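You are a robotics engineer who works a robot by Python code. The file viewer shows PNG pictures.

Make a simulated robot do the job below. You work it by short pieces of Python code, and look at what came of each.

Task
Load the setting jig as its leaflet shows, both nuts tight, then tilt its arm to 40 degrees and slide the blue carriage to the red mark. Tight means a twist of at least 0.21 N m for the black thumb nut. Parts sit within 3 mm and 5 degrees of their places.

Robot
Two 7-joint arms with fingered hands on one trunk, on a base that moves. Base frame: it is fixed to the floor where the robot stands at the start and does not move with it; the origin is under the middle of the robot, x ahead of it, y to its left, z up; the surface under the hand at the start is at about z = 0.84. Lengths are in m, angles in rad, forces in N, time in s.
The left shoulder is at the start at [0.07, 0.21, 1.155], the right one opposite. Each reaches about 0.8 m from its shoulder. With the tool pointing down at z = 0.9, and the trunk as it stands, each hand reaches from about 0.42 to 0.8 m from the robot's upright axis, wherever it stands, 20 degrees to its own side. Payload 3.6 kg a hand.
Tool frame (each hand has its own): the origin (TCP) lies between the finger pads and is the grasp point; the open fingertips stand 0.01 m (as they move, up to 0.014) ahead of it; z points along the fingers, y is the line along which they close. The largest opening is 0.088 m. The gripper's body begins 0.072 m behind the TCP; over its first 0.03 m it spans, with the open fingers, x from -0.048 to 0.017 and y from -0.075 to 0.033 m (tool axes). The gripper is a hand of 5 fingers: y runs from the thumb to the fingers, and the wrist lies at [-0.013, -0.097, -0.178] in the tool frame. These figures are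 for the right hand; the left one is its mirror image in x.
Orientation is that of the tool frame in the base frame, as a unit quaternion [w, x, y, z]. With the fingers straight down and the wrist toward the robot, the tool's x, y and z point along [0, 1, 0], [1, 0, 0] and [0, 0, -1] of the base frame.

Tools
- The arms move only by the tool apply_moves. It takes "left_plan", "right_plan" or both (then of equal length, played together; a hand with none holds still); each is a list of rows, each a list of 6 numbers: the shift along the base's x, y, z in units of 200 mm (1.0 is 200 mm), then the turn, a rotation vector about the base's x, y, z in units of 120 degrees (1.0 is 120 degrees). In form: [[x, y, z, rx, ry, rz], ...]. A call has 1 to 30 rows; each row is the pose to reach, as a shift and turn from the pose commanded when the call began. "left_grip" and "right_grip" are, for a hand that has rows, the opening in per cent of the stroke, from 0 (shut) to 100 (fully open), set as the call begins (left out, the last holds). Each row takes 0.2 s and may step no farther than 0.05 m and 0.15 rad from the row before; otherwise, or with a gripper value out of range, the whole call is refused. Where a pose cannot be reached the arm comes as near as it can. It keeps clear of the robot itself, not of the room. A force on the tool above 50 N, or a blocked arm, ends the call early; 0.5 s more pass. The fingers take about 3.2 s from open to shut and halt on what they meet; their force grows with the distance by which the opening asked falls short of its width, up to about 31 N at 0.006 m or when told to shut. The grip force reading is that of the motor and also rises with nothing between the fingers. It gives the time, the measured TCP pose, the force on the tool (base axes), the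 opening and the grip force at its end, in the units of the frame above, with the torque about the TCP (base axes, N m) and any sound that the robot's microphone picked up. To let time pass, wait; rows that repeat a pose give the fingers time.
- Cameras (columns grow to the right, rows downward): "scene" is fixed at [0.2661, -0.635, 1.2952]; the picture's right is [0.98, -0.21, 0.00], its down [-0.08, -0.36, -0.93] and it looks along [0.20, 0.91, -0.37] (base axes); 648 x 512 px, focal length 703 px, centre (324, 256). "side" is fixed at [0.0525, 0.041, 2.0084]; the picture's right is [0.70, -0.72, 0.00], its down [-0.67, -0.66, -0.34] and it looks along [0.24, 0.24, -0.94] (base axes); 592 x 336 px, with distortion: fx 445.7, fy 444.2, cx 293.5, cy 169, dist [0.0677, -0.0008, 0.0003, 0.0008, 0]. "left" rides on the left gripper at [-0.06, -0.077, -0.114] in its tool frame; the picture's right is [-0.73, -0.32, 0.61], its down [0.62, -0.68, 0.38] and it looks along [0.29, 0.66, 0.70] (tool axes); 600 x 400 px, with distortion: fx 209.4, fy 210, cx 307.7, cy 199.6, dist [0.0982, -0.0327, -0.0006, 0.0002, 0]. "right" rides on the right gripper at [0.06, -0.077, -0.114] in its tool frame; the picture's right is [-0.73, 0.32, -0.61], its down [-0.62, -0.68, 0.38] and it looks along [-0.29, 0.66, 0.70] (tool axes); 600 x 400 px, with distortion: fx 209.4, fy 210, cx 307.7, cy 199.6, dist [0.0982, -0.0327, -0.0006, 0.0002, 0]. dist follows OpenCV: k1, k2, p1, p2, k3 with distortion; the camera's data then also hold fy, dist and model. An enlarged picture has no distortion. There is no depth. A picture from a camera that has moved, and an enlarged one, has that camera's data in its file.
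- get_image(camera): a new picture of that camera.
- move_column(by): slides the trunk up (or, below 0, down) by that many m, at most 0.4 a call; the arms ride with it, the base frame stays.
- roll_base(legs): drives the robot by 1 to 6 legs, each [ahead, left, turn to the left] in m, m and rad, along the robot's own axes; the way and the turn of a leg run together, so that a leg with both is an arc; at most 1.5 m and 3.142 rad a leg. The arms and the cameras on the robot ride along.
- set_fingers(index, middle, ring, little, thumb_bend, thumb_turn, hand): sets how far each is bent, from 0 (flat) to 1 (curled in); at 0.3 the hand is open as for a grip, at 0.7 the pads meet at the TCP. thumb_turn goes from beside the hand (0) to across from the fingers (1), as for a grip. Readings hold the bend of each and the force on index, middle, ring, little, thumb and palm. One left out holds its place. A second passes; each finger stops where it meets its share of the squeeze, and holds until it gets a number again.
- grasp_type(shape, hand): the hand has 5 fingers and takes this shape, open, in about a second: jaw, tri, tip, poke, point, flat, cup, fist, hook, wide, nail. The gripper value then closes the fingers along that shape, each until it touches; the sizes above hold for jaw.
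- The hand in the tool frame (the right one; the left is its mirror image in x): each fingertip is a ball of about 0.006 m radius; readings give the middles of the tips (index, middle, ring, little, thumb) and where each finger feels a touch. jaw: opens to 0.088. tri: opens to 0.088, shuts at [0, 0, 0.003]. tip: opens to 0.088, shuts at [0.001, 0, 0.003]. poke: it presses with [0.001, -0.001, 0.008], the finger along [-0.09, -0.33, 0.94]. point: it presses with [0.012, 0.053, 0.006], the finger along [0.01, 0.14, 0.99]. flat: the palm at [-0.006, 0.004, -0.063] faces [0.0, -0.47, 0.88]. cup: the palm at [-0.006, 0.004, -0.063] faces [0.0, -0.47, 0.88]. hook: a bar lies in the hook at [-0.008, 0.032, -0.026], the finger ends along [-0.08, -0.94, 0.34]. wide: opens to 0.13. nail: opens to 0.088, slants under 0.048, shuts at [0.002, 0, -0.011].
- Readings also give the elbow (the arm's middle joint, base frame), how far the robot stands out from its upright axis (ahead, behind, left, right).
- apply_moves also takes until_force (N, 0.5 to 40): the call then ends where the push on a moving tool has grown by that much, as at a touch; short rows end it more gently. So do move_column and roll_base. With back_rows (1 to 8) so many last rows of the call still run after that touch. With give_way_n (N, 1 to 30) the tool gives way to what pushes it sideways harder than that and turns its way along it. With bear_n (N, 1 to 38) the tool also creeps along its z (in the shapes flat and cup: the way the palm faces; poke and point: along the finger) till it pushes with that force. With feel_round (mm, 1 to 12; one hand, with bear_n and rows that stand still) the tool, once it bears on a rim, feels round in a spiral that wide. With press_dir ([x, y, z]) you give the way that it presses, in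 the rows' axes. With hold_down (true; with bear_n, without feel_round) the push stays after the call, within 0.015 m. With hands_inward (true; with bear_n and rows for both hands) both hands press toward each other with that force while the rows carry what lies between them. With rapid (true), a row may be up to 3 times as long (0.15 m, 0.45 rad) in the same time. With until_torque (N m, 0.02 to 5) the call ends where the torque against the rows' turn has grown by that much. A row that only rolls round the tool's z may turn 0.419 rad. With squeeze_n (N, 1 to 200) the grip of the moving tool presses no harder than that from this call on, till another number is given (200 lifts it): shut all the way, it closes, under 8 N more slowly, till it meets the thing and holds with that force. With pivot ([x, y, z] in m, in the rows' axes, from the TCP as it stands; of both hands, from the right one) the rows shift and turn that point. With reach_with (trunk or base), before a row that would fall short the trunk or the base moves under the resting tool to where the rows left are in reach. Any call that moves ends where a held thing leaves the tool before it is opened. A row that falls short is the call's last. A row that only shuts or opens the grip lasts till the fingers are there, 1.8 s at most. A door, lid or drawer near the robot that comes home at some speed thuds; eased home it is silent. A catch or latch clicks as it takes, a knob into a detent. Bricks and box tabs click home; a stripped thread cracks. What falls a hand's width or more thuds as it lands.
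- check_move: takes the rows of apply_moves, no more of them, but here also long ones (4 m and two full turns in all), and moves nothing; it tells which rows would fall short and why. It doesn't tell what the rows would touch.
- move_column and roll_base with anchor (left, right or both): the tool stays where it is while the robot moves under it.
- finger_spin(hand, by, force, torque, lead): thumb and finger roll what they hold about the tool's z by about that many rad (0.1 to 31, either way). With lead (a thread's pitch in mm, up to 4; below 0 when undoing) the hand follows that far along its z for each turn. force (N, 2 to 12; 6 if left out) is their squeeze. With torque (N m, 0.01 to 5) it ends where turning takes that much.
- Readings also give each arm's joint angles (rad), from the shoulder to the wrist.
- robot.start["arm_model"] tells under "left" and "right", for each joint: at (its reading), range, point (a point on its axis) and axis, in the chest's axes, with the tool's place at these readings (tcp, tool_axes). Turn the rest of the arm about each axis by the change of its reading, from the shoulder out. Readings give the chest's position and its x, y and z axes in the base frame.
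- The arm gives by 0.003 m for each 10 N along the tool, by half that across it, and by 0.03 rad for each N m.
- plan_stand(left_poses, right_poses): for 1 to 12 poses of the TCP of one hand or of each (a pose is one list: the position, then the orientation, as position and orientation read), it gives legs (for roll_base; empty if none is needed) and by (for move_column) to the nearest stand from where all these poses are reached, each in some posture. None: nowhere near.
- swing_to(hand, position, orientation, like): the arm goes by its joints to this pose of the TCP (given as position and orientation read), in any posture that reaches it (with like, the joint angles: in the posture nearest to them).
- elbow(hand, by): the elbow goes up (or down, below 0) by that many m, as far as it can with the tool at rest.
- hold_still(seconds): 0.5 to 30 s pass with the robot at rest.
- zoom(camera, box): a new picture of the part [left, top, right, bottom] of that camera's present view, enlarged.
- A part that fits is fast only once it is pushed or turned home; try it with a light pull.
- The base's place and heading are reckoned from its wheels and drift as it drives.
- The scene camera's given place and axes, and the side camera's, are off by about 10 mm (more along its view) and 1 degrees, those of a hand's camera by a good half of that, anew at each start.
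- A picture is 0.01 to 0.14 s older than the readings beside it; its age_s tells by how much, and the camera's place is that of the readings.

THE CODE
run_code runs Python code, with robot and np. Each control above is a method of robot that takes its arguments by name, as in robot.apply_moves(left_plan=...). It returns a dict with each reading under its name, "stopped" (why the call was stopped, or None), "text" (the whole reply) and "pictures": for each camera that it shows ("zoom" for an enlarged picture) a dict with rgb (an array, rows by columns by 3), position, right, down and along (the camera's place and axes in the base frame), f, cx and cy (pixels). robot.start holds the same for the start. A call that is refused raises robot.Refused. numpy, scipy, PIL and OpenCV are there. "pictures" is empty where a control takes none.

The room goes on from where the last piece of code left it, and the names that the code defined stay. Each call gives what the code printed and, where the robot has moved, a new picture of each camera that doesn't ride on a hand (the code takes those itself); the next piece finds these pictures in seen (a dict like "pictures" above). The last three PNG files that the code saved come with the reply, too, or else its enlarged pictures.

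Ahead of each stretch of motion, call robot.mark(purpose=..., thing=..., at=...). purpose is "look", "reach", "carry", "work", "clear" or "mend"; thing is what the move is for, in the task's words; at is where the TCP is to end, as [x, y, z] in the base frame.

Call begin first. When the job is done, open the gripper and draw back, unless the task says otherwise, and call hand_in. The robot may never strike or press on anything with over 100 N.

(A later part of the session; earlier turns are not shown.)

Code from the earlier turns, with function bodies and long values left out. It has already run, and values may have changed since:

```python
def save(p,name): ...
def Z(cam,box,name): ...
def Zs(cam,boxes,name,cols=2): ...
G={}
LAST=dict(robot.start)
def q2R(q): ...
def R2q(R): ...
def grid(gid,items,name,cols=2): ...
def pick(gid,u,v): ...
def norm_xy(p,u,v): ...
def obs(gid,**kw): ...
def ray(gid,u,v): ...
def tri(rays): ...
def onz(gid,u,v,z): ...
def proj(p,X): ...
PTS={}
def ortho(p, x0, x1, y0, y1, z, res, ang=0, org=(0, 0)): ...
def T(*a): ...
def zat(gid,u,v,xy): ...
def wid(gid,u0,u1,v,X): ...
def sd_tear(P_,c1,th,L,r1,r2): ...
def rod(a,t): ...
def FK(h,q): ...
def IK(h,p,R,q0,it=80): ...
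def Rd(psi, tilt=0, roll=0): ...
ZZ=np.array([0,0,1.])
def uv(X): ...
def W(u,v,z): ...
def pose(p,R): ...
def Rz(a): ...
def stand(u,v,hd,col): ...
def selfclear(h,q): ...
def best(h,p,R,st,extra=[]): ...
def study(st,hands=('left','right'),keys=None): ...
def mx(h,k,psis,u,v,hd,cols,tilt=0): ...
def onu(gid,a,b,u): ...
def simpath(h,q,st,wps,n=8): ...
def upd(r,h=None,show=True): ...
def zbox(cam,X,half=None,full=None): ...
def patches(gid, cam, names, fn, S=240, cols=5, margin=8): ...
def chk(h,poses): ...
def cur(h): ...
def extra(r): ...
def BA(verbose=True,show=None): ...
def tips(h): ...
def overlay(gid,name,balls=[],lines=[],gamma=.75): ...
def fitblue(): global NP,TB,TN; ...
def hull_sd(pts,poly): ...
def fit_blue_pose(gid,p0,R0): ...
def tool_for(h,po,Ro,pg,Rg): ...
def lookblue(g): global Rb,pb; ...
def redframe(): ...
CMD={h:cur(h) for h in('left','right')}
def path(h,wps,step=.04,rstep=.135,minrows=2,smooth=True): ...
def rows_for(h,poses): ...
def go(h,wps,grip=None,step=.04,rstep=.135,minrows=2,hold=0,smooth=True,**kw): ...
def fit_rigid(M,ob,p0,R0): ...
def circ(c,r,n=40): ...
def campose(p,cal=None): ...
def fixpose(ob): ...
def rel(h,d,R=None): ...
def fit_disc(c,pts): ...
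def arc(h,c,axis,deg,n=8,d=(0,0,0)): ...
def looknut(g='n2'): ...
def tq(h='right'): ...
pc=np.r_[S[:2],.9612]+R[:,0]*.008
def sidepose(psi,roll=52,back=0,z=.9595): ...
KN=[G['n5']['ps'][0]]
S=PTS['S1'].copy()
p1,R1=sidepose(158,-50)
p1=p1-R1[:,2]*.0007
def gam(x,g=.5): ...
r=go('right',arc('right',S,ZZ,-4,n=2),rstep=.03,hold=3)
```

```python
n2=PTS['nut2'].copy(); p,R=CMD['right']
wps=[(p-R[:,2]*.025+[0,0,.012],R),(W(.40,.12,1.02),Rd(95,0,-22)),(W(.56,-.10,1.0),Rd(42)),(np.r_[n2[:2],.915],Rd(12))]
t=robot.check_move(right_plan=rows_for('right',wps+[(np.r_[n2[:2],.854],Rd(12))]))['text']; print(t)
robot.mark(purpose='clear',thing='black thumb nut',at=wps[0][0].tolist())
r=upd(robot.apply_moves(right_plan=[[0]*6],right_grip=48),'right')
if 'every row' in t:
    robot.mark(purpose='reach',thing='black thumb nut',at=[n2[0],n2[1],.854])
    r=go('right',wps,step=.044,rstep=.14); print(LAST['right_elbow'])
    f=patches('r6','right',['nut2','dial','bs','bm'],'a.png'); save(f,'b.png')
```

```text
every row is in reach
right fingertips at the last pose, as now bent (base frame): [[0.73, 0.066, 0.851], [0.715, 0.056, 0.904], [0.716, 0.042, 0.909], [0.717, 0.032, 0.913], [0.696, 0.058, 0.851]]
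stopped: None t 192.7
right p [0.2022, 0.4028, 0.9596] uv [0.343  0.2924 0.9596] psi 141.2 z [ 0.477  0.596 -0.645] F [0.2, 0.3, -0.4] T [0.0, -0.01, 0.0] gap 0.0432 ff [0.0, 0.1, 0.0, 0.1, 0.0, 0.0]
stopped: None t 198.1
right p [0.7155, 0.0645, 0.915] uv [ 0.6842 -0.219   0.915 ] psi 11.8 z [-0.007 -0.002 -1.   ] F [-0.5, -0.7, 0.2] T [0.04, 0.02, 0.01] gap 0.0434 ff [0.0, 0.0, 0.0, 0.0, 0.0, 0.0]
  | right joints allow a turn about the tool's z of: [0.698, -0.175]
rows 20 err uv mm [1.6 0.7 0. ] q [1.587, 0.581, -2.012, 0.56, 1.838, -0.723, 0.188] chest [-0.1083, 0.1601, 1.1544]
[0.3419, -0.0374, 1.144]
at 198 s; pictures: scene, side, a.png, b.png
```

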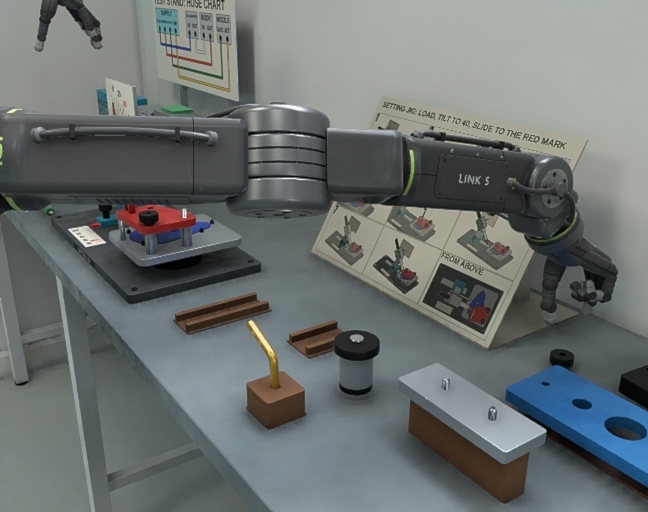

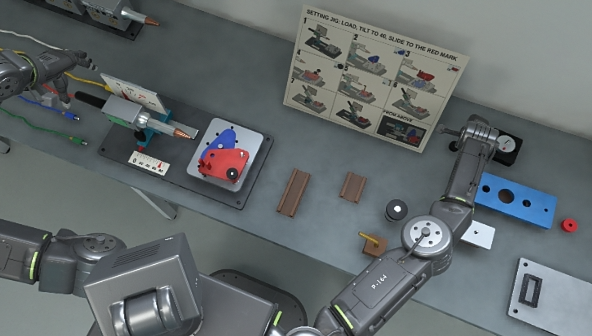

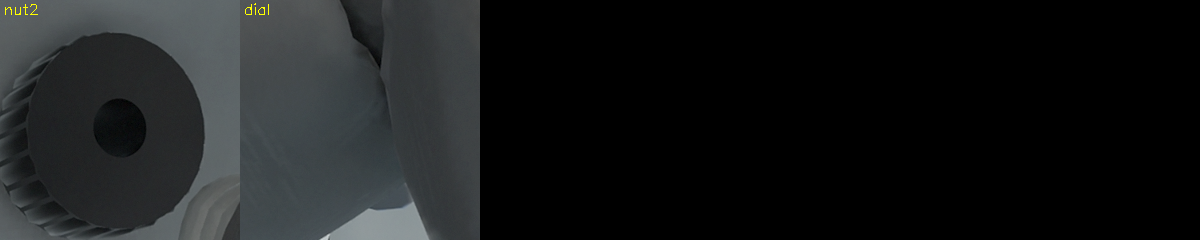

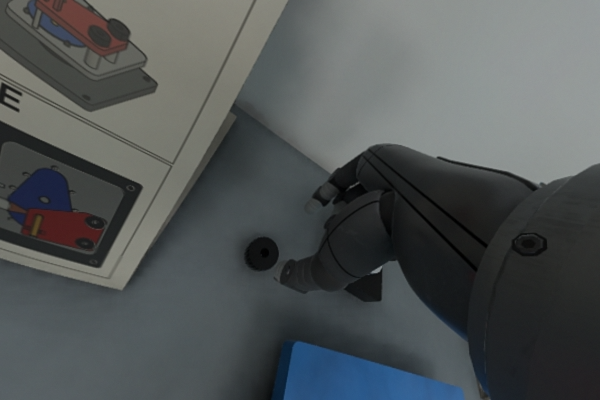

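```python
n2=onz('r6',120,128,PTS['nut2'][2]); print(n2)
R=Rd(12); pg=np.r_[n2[:2],.8543]
r=go('right',[(pg+[0,0,.03],R),(pg,R)],step=.016,hold=1)
p,Rt=cur('right'); e=Rt.T@(n2-p); print('nut in tool',e,LAST['right_fingertips'])
if abs(e[0])<.0015 and abs(e[2]+.0028)<.0016:
    r=upd(robot.apply_moves(right_plan=[[0]*6],right_grip=0,squeeze_n=9),'right'); print(LAST['right_fingertips'],LAST['right_finger_force'],LAST['right_touch'])
grid('t9',[zbox('scene',n2),zbox('right',n2,60)],None); overlay('t9','a.png',gamma=.5)
```

```text
[0.7134 0.0625 0.8571]
stopped: None t 199.4
right p [0.7129, 0.0617, 0.8547] uv [ 0.6807 -0.2206  0.8547] psi 11.8 z [-0.008 -0.001 -1.   ] F [0.2, -0.7, 0.1] T [0.04, 0.02, 0.01] gap 0.0434 ff [0.0, 0.0, 0.1, 0.0, 0.1, 0.1]
  | right joints allow a turn about the tool's z of: [0.524, 0.0]
rows 6 err uv mm [-0.7 -0.6  0.4] q [1.424, 0.506, -1.918, 0.386, 1.874, -0.656, 0.072] chest [-0.1082, 0.1602, 1.1544]
nut in tool [ 0.0007  0.0006 -0.0025] [[0.0017, 0.0269, 0.0027], [-0.0079, -0.0027, -0.0404], [-0.021, -0.0063, -0.0457], [-0.0314, -0.0062, -0.0515], [0.0003, -0.0287, 0.0031]]
stopped: None t 201.8
right p [0.7128, 0.0618, 0.8546] uv [ 0.6807 -0.2204  0.8546] psi 11.8 z [-0.007 -0.002 -1.   ] F [-0.6, 0.4, 0.3] T [0.02, 0.01, -0.02] gap 0.0 ff [0.0, 0.0, 0.0, 0.0, 0.0, 0.1]
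[[0.0019, 0.0018, 0.0038], [-0.0069, -0.0034, -0.0424], [-0.0213, -0.0064, -0.0494], [-0.0299, -0.0058, -0.0546], [0.0, -0.0059, 0.0036]] 3.1 [[0.0004, 0.0129, 0.004], None, None, None, [-0.0012, -0.0156, 0.0024]]
at 202 s; pictures: scene, side, a.png
```

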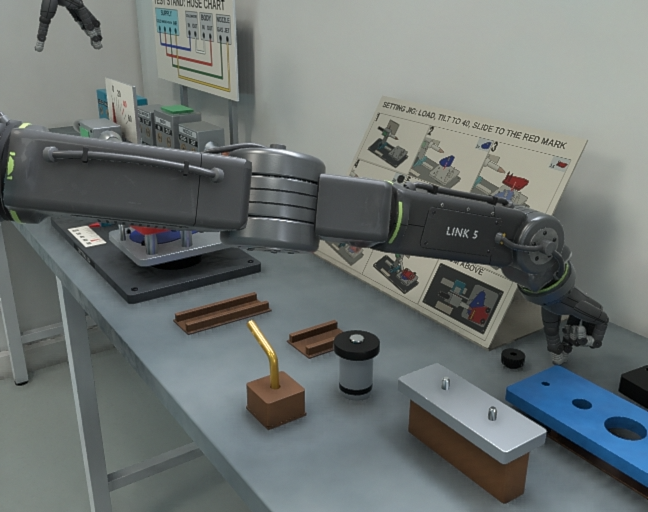

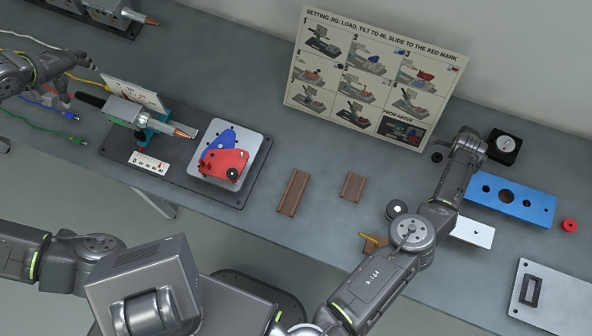

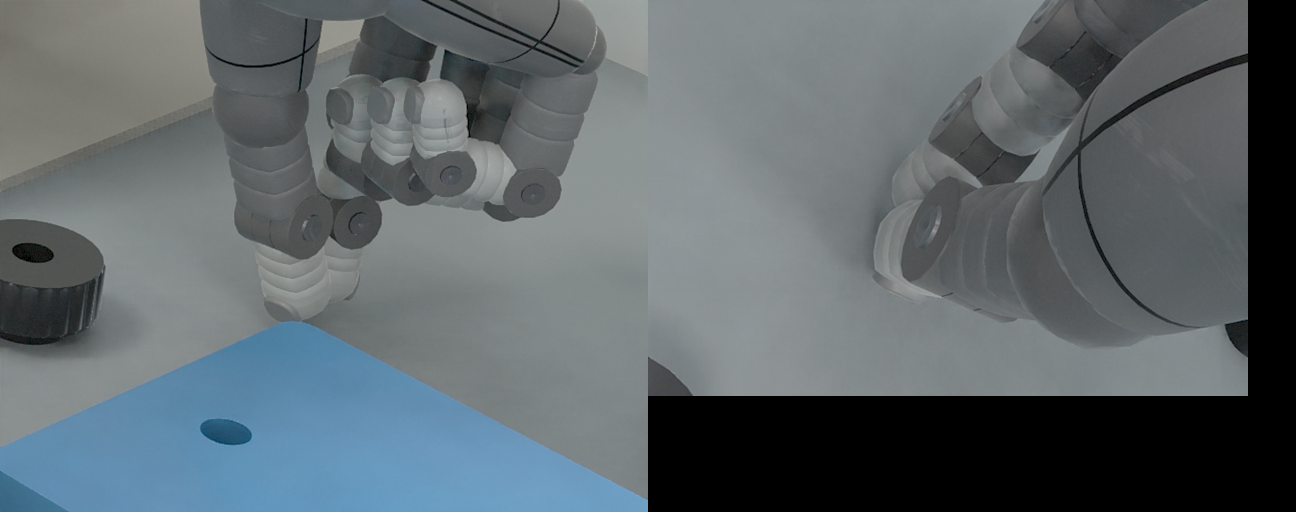

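```python
g_=onz('f0',513,354,.857); print(g_,uv(g_))
grid('m1',[zbox('scene',g_),zbox('right',g_,60),zbox('side',g_),('right',None)],None); overlay('m1','a.png',gamma=.55)
```

```text
[0.6534 0.075  0.857 ] [ 0.6311 -0.1852  0.857 ]
at 202 s; pictures: a.png
```

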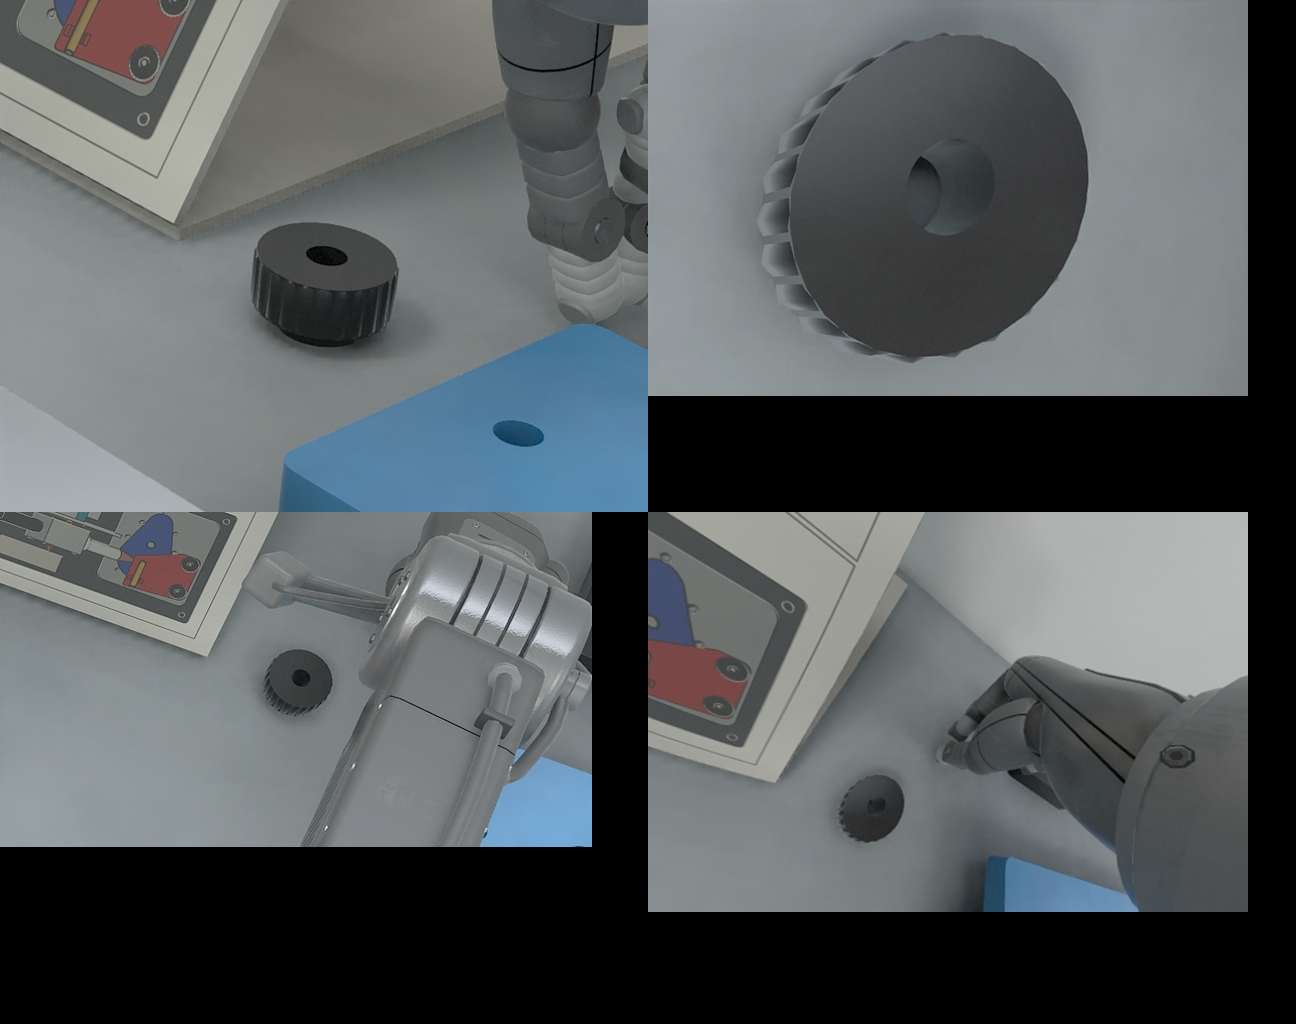

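```python
n2,e=T(('m1',327,255.5),('m1',950,187),('m1',301,678)); print(n2,e,onz('m1',950,187,.857))
R=Rd(18); pg=np.r_[n2[:2],.8543]-R[:,1]*.0005
robot.mark(purpose='mend',thing='black thumb nut',at=pg.tolist())
p,R0=CMD['right']
r=go('right',[(p+W(-.005,.003,.028),R0),(pg+[0,0,.036],R)],grip=50,step=.02)
r=upd(robot.grasp_type(shape='tri',hand='right'),'right')
r=go('right',[(pg,R)],grip=46,step=.007,hold=1)
p,Rt=cur('right'); e=Rt.T@(n2-p); print('nut in tool',e,LAST['right_fingertips'])
grid('t9',[zbox('scene',n2),zbox('right',n2,60)],None); overlay('t9','a.png',[(n2,.0005)],gamma=.5)
```

```text
[0.6542 0.0757 0.8573] [np.float64(0.3), np.float64(0.44), np.float64(0.15)] [0.6547 0.0755 0.857 ]
stopped: None t 204.6
right p [0.6533, 0.075, 0.8902] uv [ 0.631  -0.1851  0.8902] psi 17.6 z [ 0.002 -0.001 -1.   ] F [-0.1, 0.5, 0.8] T [0.01, 0.0, 0.03] gap 0.0433 ff [0.0, 0.2, 0.1, 0.0, 0.1, 0.0]
  | right joints allow a turn about the tool's z of: [1.396, -0.873]
rows 6 err uv mm [-0.6 -0.4 -0.1] q [1.7, 0.806, -2.135, 1.126, 1.525, -0.599, 0.552] chest [-0.1084, 0.1598, 1.1539]
stopped: None t 205.5
right p [0.6535, 0.075, 0.8903] uv [ 0.6312 -0.1852  0.8903] psi 17.6 z [ 0.002 -0.001 -1.   ] F [-0.2, -1.1, 0.2] T [-0.01, -0.02, -0.01] gap 0.0845 ff [0.1, 0.0, 0.0, 0.0, 0.0, 0.1]
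stopped: None t 207.4
right p [0.6555, 0.0755, 0.8534] uv [ 0.6332 -0.1855  0.8534] psi 18.1 z [-0.003 -0.    -1.   ] F [-0.5, -0.5, 0.5] T [0.0, -0.01, 0.02] gap 0.0402 ff [0.1, 0.0, 0.0, 0.1, 0.0, 0.1]
  | right joints allow a turn about the tool's z of: [1.396, 0.0]
rows 8 err uv mm [ 1.6 -0.7 -0.9] q [1.609, 0.777, -2.117, 1.063, 1.522, -0.538, 0.539] chest [-0.1084, 0.1599, 1.1539]
nut in tool [ 0.0006 -0.0012 -0.0039] [[0.0067, 0.026, 0.0028], [-0.0076, 0.0259, 0.0032], [-0.0214, -0.0059, -0.0467], [-0.031, -0.0072, -0.0512], [0.0001, -0.0269, 0.0035]]
at 207 s; pictures: scene, side, a.png
```

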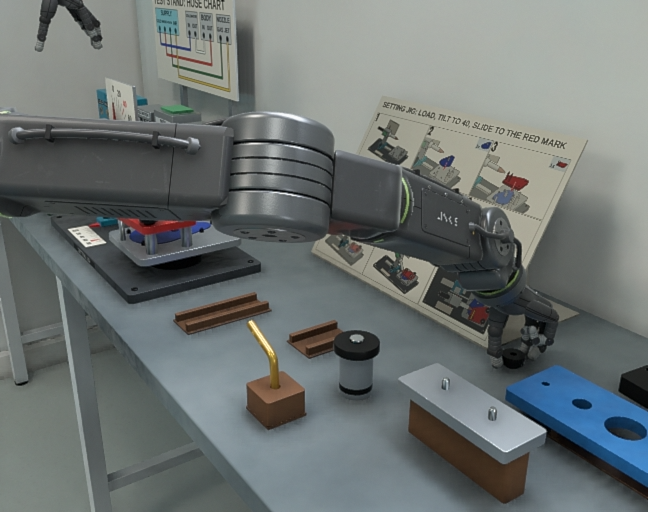

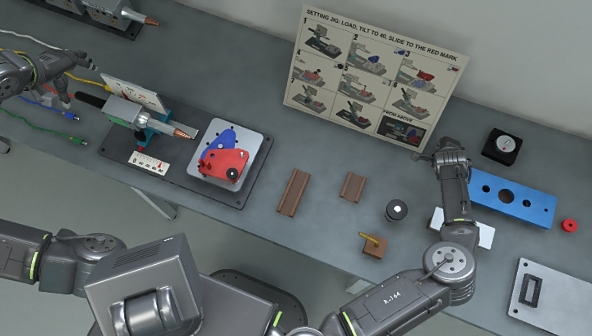

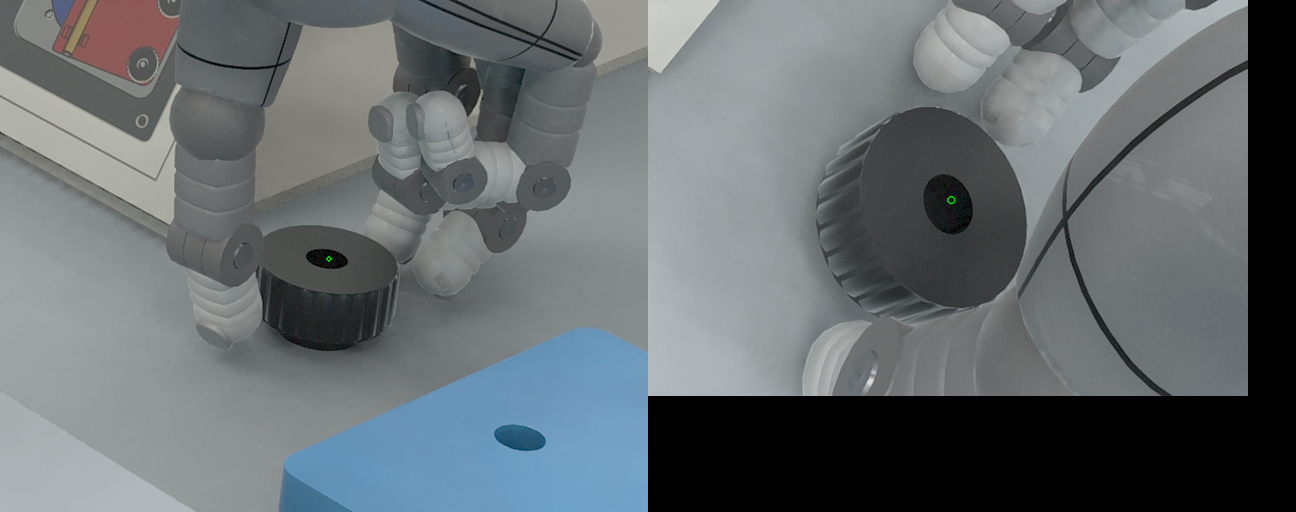

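```python
r=upd(robot.apply_moves(right_plan=[[0]*6]*3,right_grip=0,squeeze_n=6),'right'); print(LAST['right_fingertips'],LAST['right_finger_force'],r.get('right_touch'))
grid('t9',[zbox('scene',n2),zbox('right',n2,60)],None); overlay('t9','b.png',[(n2,.0005)],gamma=.5)
ff=LAST['right_finger forces']
if ff[4]>3 and ff[0]>1 and ff[1]>1 and LAST['right_finger_gap']>.02:
    S=PTS['S2'].copy(); p,R=CMD['right']
    robot.mark(purpose='carry',thing='black thumb nut',at=(S+[0,0,.005]).tolist())
    r=go('right',[(p+[0,0,.03],R),(p+W(-.05,.03,.11),Rd(35)),(W(.47,.05,1.0),Rd(80)),(S+W(0.003,-.03,.036),Rd(116)),(S+[0,0,.020],Rd(120))],step=.036,hold=2)
    print(LAST['right_fingertips'],r.get('right_touch'))
    X=S+[0,0,.015]
    grid('n1',[zbox('scene',X),zbox('right',X,60),zbox('side',X),zbox('right',PTS['S1'])],None); overlay('n1','a.png',[(PTS['S1']+[0,0,.003],.0005),(S,.0005)],gamma=.5)
```

```text
stopped: None t 209.3
right p [0.6554, 0.0753, 0.8536] uv [ 0.633  -0.1857  0.8536] psi 18.1 z [-0.003 -0.    -1.   ] F [-0.6, 0.6, 0.0] T [0.03, 0.0, 0.0] gap 0.0232 ff [2.4, 2.7, 0.0, 0.1, 5.4, 0.1]
[[0.0075, 0.0169, 0.0032], [-0.0073, 0.0166, 0.0029], [-0.0216, -0.0066, -0.0521], [-0.0306, -0.0072, -0.0572], [0.0002, -0.0172, 0.002]] 6.0 [[0.0056, 0.0141, 0.0036], [-0.0041, 0.0138, 0.003], None, None, [0.0008, -0.0128, 0.0022]]
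stopped: None t 213.7
right p [0.2565, 0.4276, 0.985] uv [0.4027 0.2941 0.985 ] psi 119.9 z [ 0.003 -0.003 -1.   ] F [-0.3, 0.0, -0.3] T [-0.01, -0.02, 0.0] gap 0.0242 ff [2.3, 3.1, 0.1, 0.1, 5.5, 0.0]
  | right joints allow a turn about the tool's z of: [2.269, -0.873]
rows 21 err uv mm [0.1 1.3 3.1] q [1.738, 0.272, -1.747, 1.637, 2.004, -0.836, -0.478] chest [-0.1088, 0.1609, 1.1537]
[[0.0077, 0.0169, 0.0028], [-0.0073, 0.0174, 0.0021], [-0.021, -0.004, -0.0543], [-0.0307, -0.0048, -0.0584], [0.0002, -0.0172, 0.002]] [[0.0049, 0.0126, 0.0027], [-0.0053, 0.0133, 0.0024], None, None, [-0.0003, -0.0138, 0.002]]
at 214 s; pictures: scene, side, b.png, a.png
```

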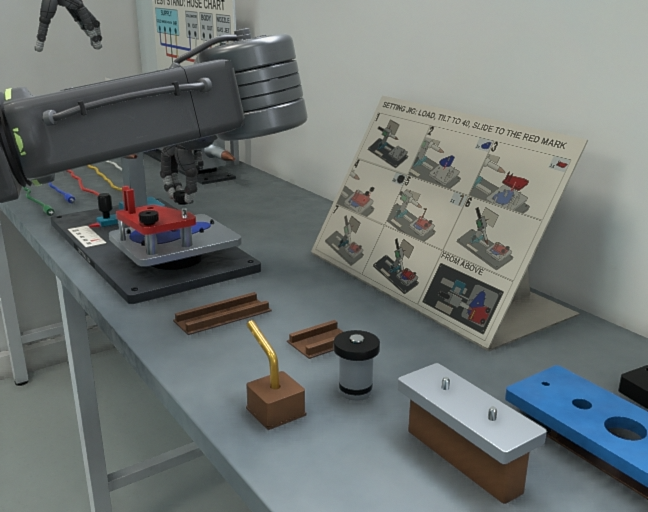

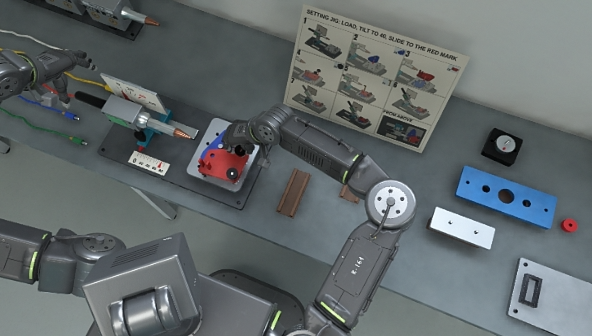

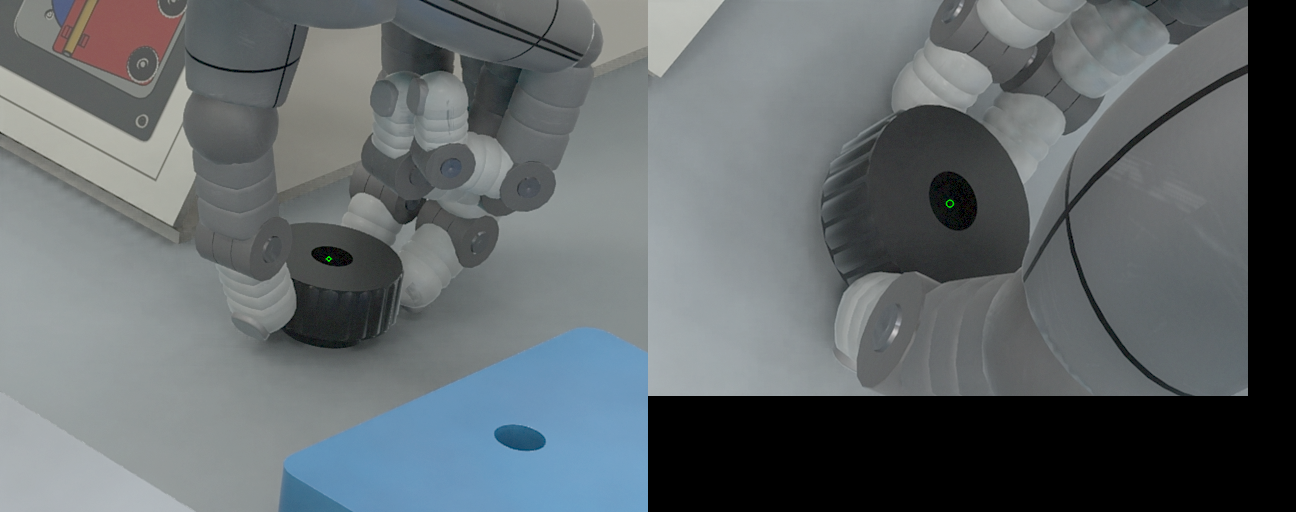

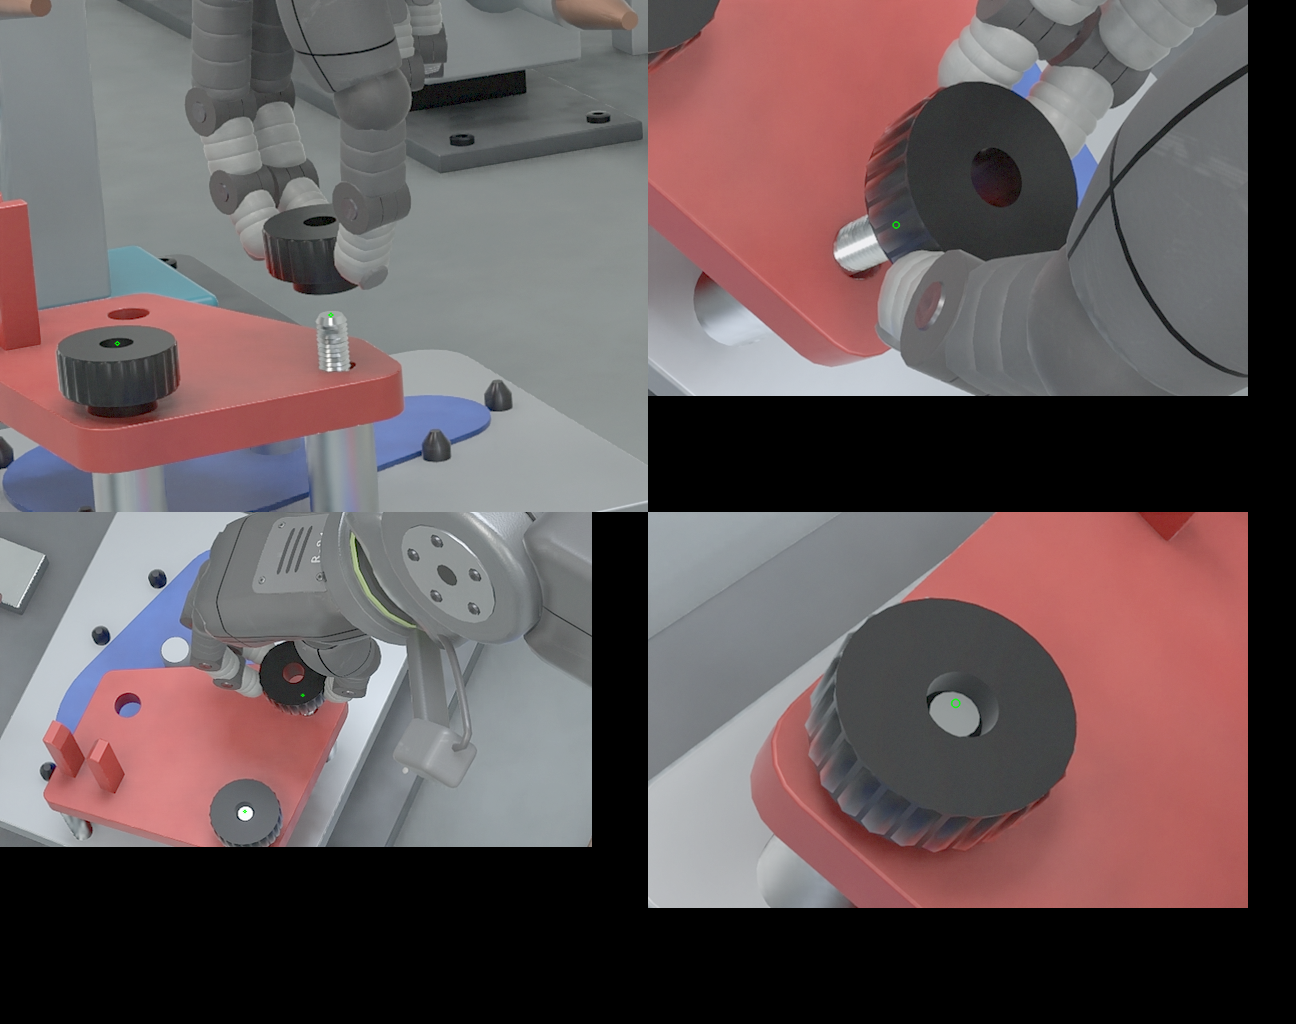

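```python
PTS['N1top']=PTS['S1']+[0,0,.003]; fixpose([('N1top','n1',962,705)])
c,e=T(('n1',321,220.5),('n1',996,177),('n1',293,673)); off=c-S; print(uv(off)*1000,e)
p,Rt=cur('right'); print(Rt.T@(c-p)); pf=p-off+[0,0,.017]
r=go('right',[(pf+[0,0,.0018],CMD['right'][1])],minrows=3,hold=2)
e=cur('right')[0]-pf; print(uv(e)*1000); e[2]=0
r=go('right',[rel('right',-.4*e+[0,0,-.001]),rel('right',-.4*e+[0,0,-.012])],step=.002,until_force=2.5)
print(uv(cur('right')[0]-pf)*1000,LAST['right_fingertips'])
looknut('n2')
```

```text
fix [-0.6526 -0.3492 -0.0416]
[-0.5027  0.7956 25.2392] [np.float64(0.1), np.float64(0.1), np.float64(0.19)]
[ 0.0007 -0.0004 -0.0021]
stopped: None t 214.8
right p [0.2572, 0.4279, 0.9777] uv [0.4034 0.2941 0.9777] psi 120.0 z [ 0.002 -0.001 -1.   ] F [-0.1, 0.9, -0.5] T [0.02, 0.05, -0.01] gap 0.0241 ff [2.4, 2.9, 0.0, 0.1, 5.1, 0.1]
  | right joints allow a turn about the tool's z of: [2.443, -0.873]
rows 5 err uv mm [ 0.3  0.8 -0.9] q [1.723, 0.271, -1.749, 1.63, 1.998, -0.834, -0.49] chest [-0.1088, 0.1612, 1.1537]
[0.2589 0.7996 0.9392]
stopped: stopped in row 8 (right hand): the force on the tool changed by as much as was asked; the commanded pose now lies on the row's line, as far along as the tool got t 216.9
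right p [0.2582, 0.4277, 0.966] uv [0.4043 0.2935 0.966 ] psi 120.0 z [ 0.002 -0.001 -1.   ] F [0.7, 1.8, -1.2] T [0.04, 0.02, 0.01] gap 0.0242 ff [3.2, 3.7, 0.0, 0.0, 4.6, 0.1]
  | right joints allow a turn about the tool's z of: [2.443, -0.873]
  | stopped in row 8 (right hand): the force on the tool changed by as much as was asked; the commanded pose now lies on the row's line, as far along as the tool got
rows 8 err uv mm [ 1.1  0.2 -0.2] q [1.703, 0.274, -1.758, 1.635, 1.979, -0.82, -0.494] chest [-0.1088, 0.1636, 1.1545]
[  1.1023   0.2262 -10.7608] [[0.0077, 0.0169, 0.0028], [-0.0068, 0.0169, 0.0032], [-0.021, -0.004, -0.0543], [-0.0307, -0.0048, -0.0584], [0.0002, -0.0172, 0.002]]
at 217 s; pictures: scene, side, a.png
```

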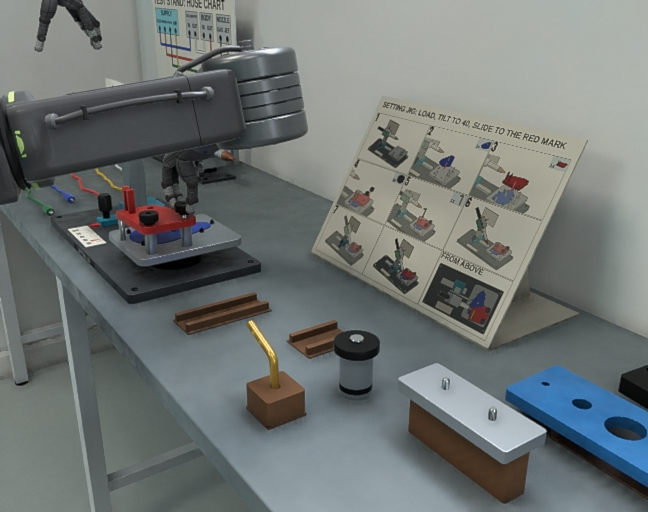

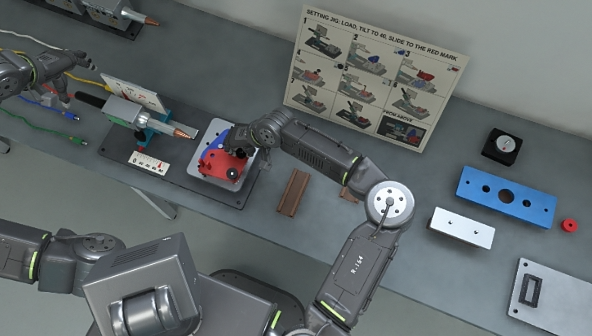

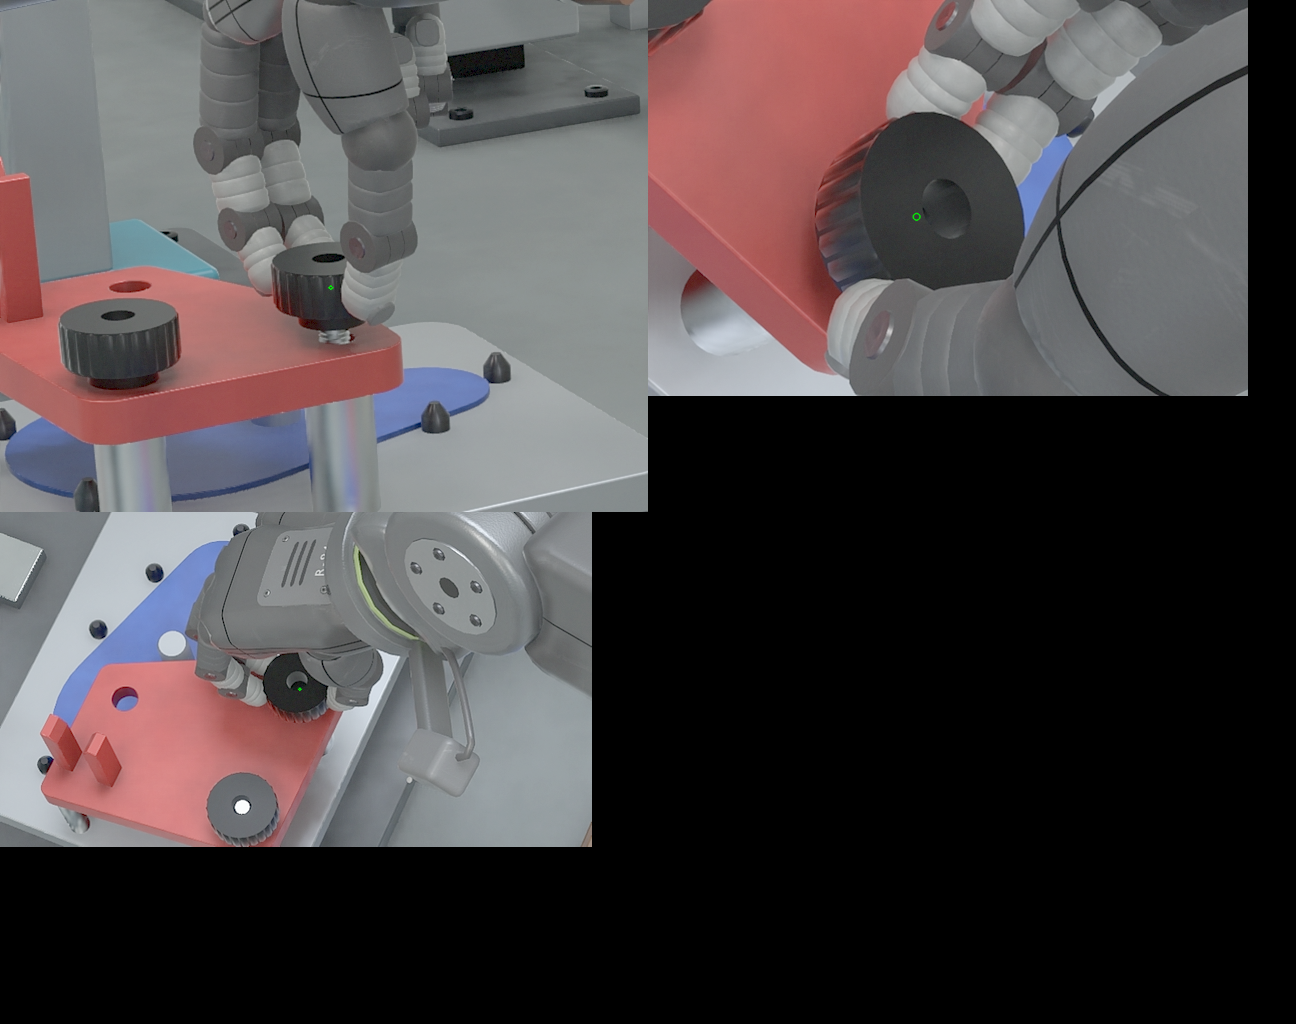

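```python
print(zat('n2',329,258,S))
robot.mark(purpose='work',thing='black thumb nut',at=S.tolist())
p,R=cur('right'); c0=p+R@[.0005,0,0]
r=go('right',arc('right',(c0+S)/2,ZZ,-36),rstep=.12,bear_n=1.5); tq()
r=upd(robot.grasp_type(shape='tip',hand='right'),'right'); CMD['right']=cur('right'); tq()
looknut('n3')
```

```text
[0.2571 0.4264 0.9699]
stopped: None t 218.9
right p [0.2582, 0.4272, 0.9656] uv [0.4041 0.2931 0.9656] psi 83.9 z [ 0.  0. -1.] F [0.8, 2.3, 2.4] T [0.01, -0.01, 0.03] gap 0.023 ff [3.5, 3.5, 0.0, 0.1, 4.8, 0.1]
  | right joints allow a turn about the tool's z of: [1.745, -1.571]
rows 7 err uv mm [-0.2  0.3 -0.4] q [1.95, 0.236, -2.004, 1.874, 1.386, -0.602, 0.742] chest [-0.109, 0.1634, 1.1545]
torque about stud 0.032 F tool [-0.5522  2.3717 -2.4   ] nut in tool [ 1.2 -1.   3.7] tips [[8.0, 17.0, 2.0], [-7.0, 18.0, 3.0], [-21.0, -4.0, -54.0], [-31.0, -5.0, -58.0], [-0.0, -17.0, 3.0]] ff [3.5, 3.5, 0.0, 0.1, 4.8, 0.1]
stopped: None t 219.8
right p [0.2571, 0.4234, 0.9679] uv [0.4016 0.29   0.9679] psi 83.9 z [ 0.     0.002 -1.   ] F [0.7, -0.9, 0.0] T [0.02, -0.02, -0.03] gap 0.0815 ff [0.0, 0.1, 0.0, 0.1, 0.1, 0.1]
torque about stud -0.028 F tool [-0.7913 -0.8209 -0.0017] nut in tool [0.5 2.9 6. ] tips [[1.0, 46.0, 3.0], [-7.0, -2.0, -36.0], [-22.0, -5.0, -49.0], [-31.0, -7.0, -53.0], [-0.0, -48.0, 2.0]] ff [0.0, 0.1, 0.0, 0.1, 0.1, 0.1]
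at 220 s; pictures: scene, side, a.png
```

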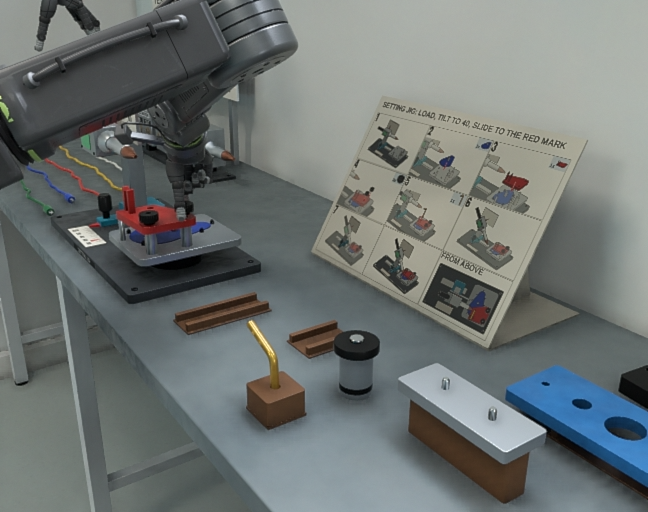

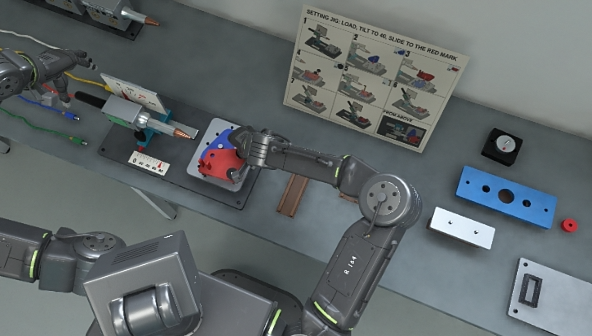

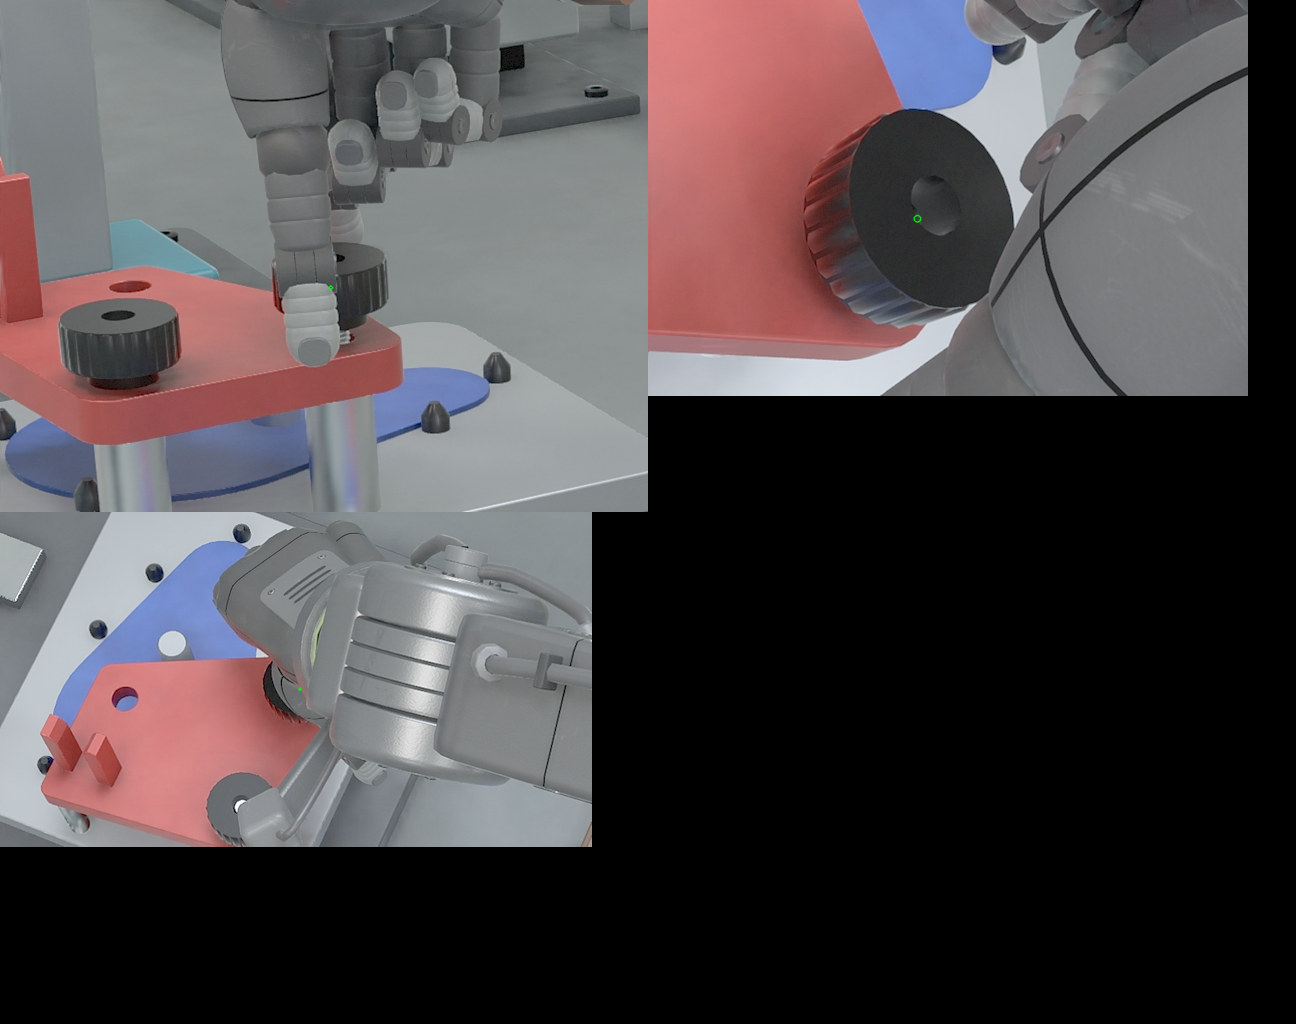

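```python
CMD['right']=(np.array([.2576,.4256,.9664]),cur('right')[1])
r=go('right',[(np.r_[S[:2],.9662],Rd(84))],grip=40,minrows=4); tq()
p,R=cur('right'); e=R.T@(S-p)
if abs(e[0])<.0015 and abs(e[1])<.0022:
    r=upd(robot.finger_spin(hand='right',by=17,force=6,torque=0.1,lead=1.2),'right'); extra(r); CMD['right']=cur('right'); tq()
looknut('n4')
```

```text
stopped: None t 222.2
right p [0.2572, 0.4262, 0.9654] uv [0.4028 0.2925 0.9654] psi 83.9 z [ 0.  0. -1.] F [0.5, 0.6, 0.6] T [-0.02, 0.02, 0.0] gap 0.0357 ff [0.1, 0.0, 0.1, 0.0, 0.0, 0.0]
  | right joints allow a turn about the tool's z of: [1.745, -1.571]
rows 4 err uv mm [ 0.2 -0.3 -0.8] q [1.948, 0.232, -2.002, 1.873, 1.381, -0.604, 0.745] chest [-0.1089, 0.1605, 1.1548]
torque about stud 0.000 F tool [-0.4337  0.6495 -0.6   ] nut in tool [0.3 0.1 3.5] tips [[-0.0, 23.0, 3.0], [-7.0, -3.0, -39.0], [-21.0, -6.0, -46.0], [-31.0, -6.0, -52.0], [0.0, -24.0, 2.0]] ff [0.1, 0.0, 0.1, 0.0, 0.0, 0.0]
stopped: None t 273.8
right p [0.2556, 0.4258, 0.9618] uv [0.4011 0.2928 0.9618] psi 83.9 z [ 0.  0. -1.] F [-1.1, 0.1, 0.0] T [-0.01, 0.02, -0.01] gap 0.0265 ff [0.0, 0.0, 0.1, 0.0, 0.2, 0.0]
  | fingers rolled: 17.0
  | strokes: 25
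torque about stud -0.011 F tool [ 1.1044 -0.017   0.    ] nut in tool [-1.2  0.7 -0.1] tips [[7.0, 21.0, 4.0], [-7.0, -3.0, -40.0], [-21.0, -5.0, -46.0], [-31.0, -6.0, -52.0], [-8.0, -21.0, 3.0]] ff [0.0, 0.0, 0.1, 0.0, 0.2, 0.0]
at 274 s; pictures: scene, side, a.png
```

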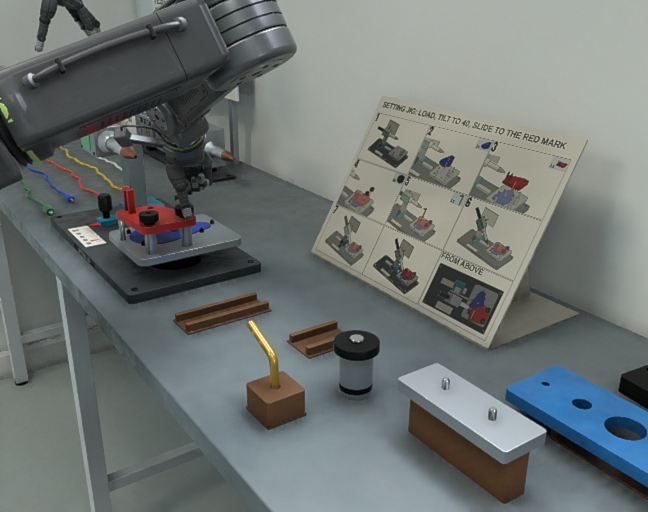

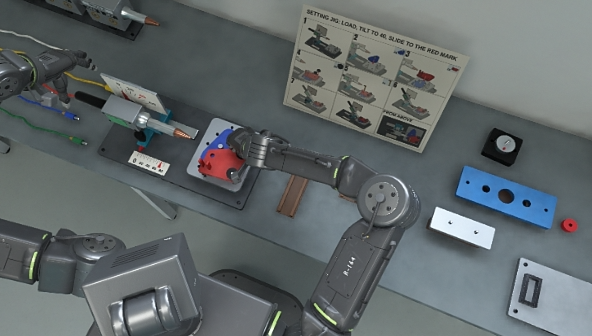

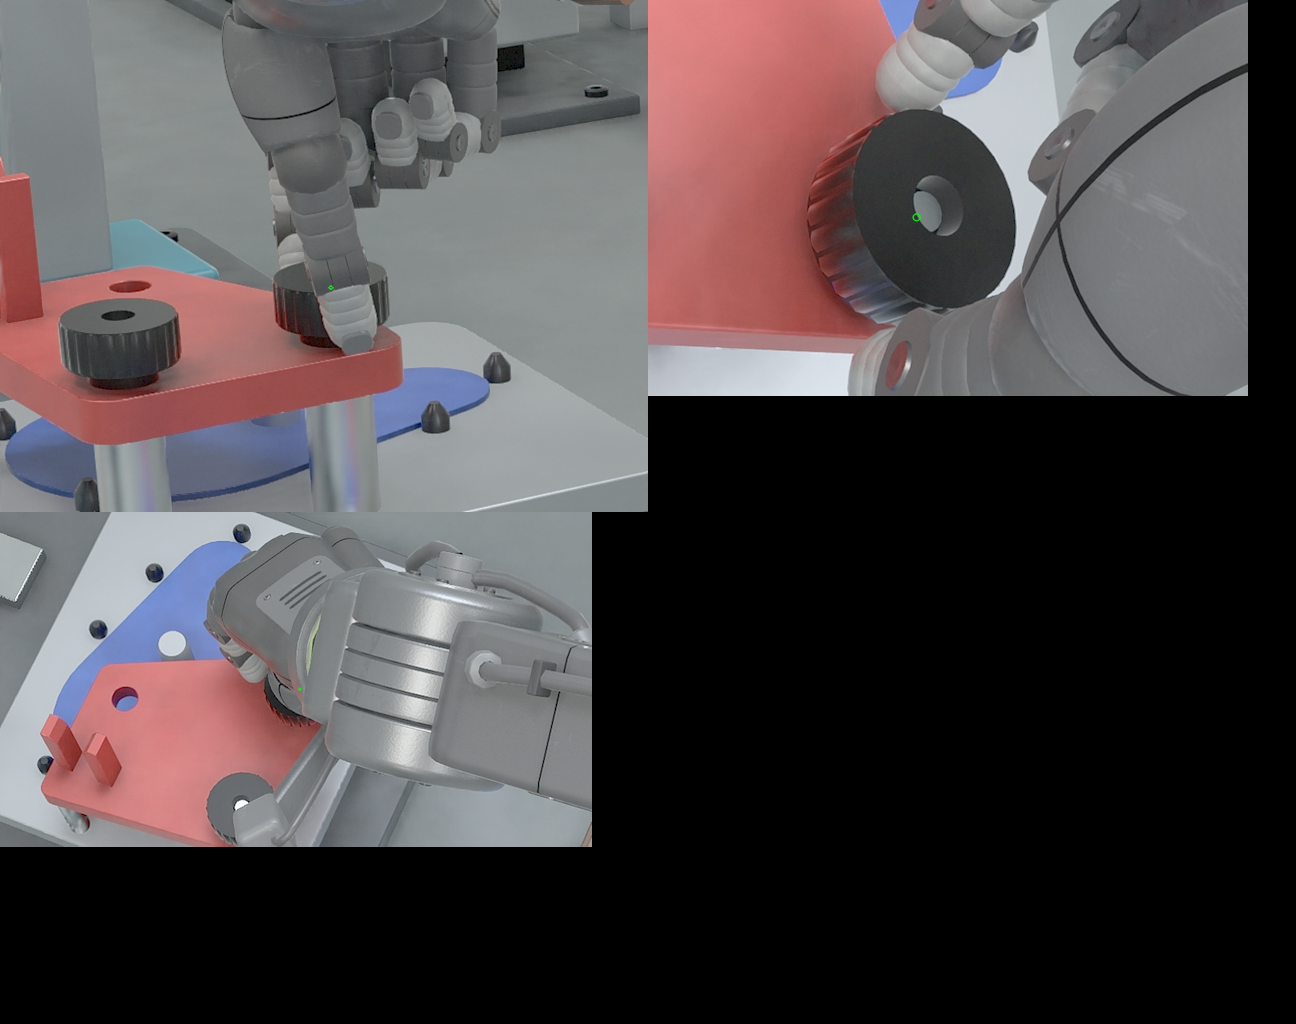

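```python
A=G['n4']['im'].copy()
r=upd(robot.finger_spin(hand='right',by=2.5,force=6,torque=0.08,lead=0.5),'right'); extra(r); CMD['right']=cur('right'); tq()
looknut('n5'); save(gam(np.vstack([A[:512],G['n5']['im'][:512]])),'a.png')
```

```text
stopped: the twist at the wrist rose to the torque asked for t 285.6
right p [0.2562, 0.4248, 0.9625] uv [0.4013 0.2916 0.9625] psi 83.9 z [ 0.  0. -1.] F [-0.4, 0.4, 0.5] T [0.02, 0.02, 0.02] gap 0.0345 ff [0.1, 0.0, 0.0, 0.1, 0.1, 0.0]
  | fingers rolled: 2.251
  | strokes: 4
  | stopped: the twist at the wrist rose to the torque asked for
torque about stud 0.019 F tool [ 0.4401  0.3554 -0.5   ] nut in tool [-0.5  1.6  0.6] tips [[5.0, 23.0, 3.0], [-7.0, -2.0, -43.0], [-21.0, -5.0, -50.0], [-30.0, -6.0, -54.0], [-5.0, -22.0, 2.0]] ff [0.1, 0.0, 0.0, 0.1, 0.1, 0.0]
at 286 s; pictures: scene, side, a.png
```

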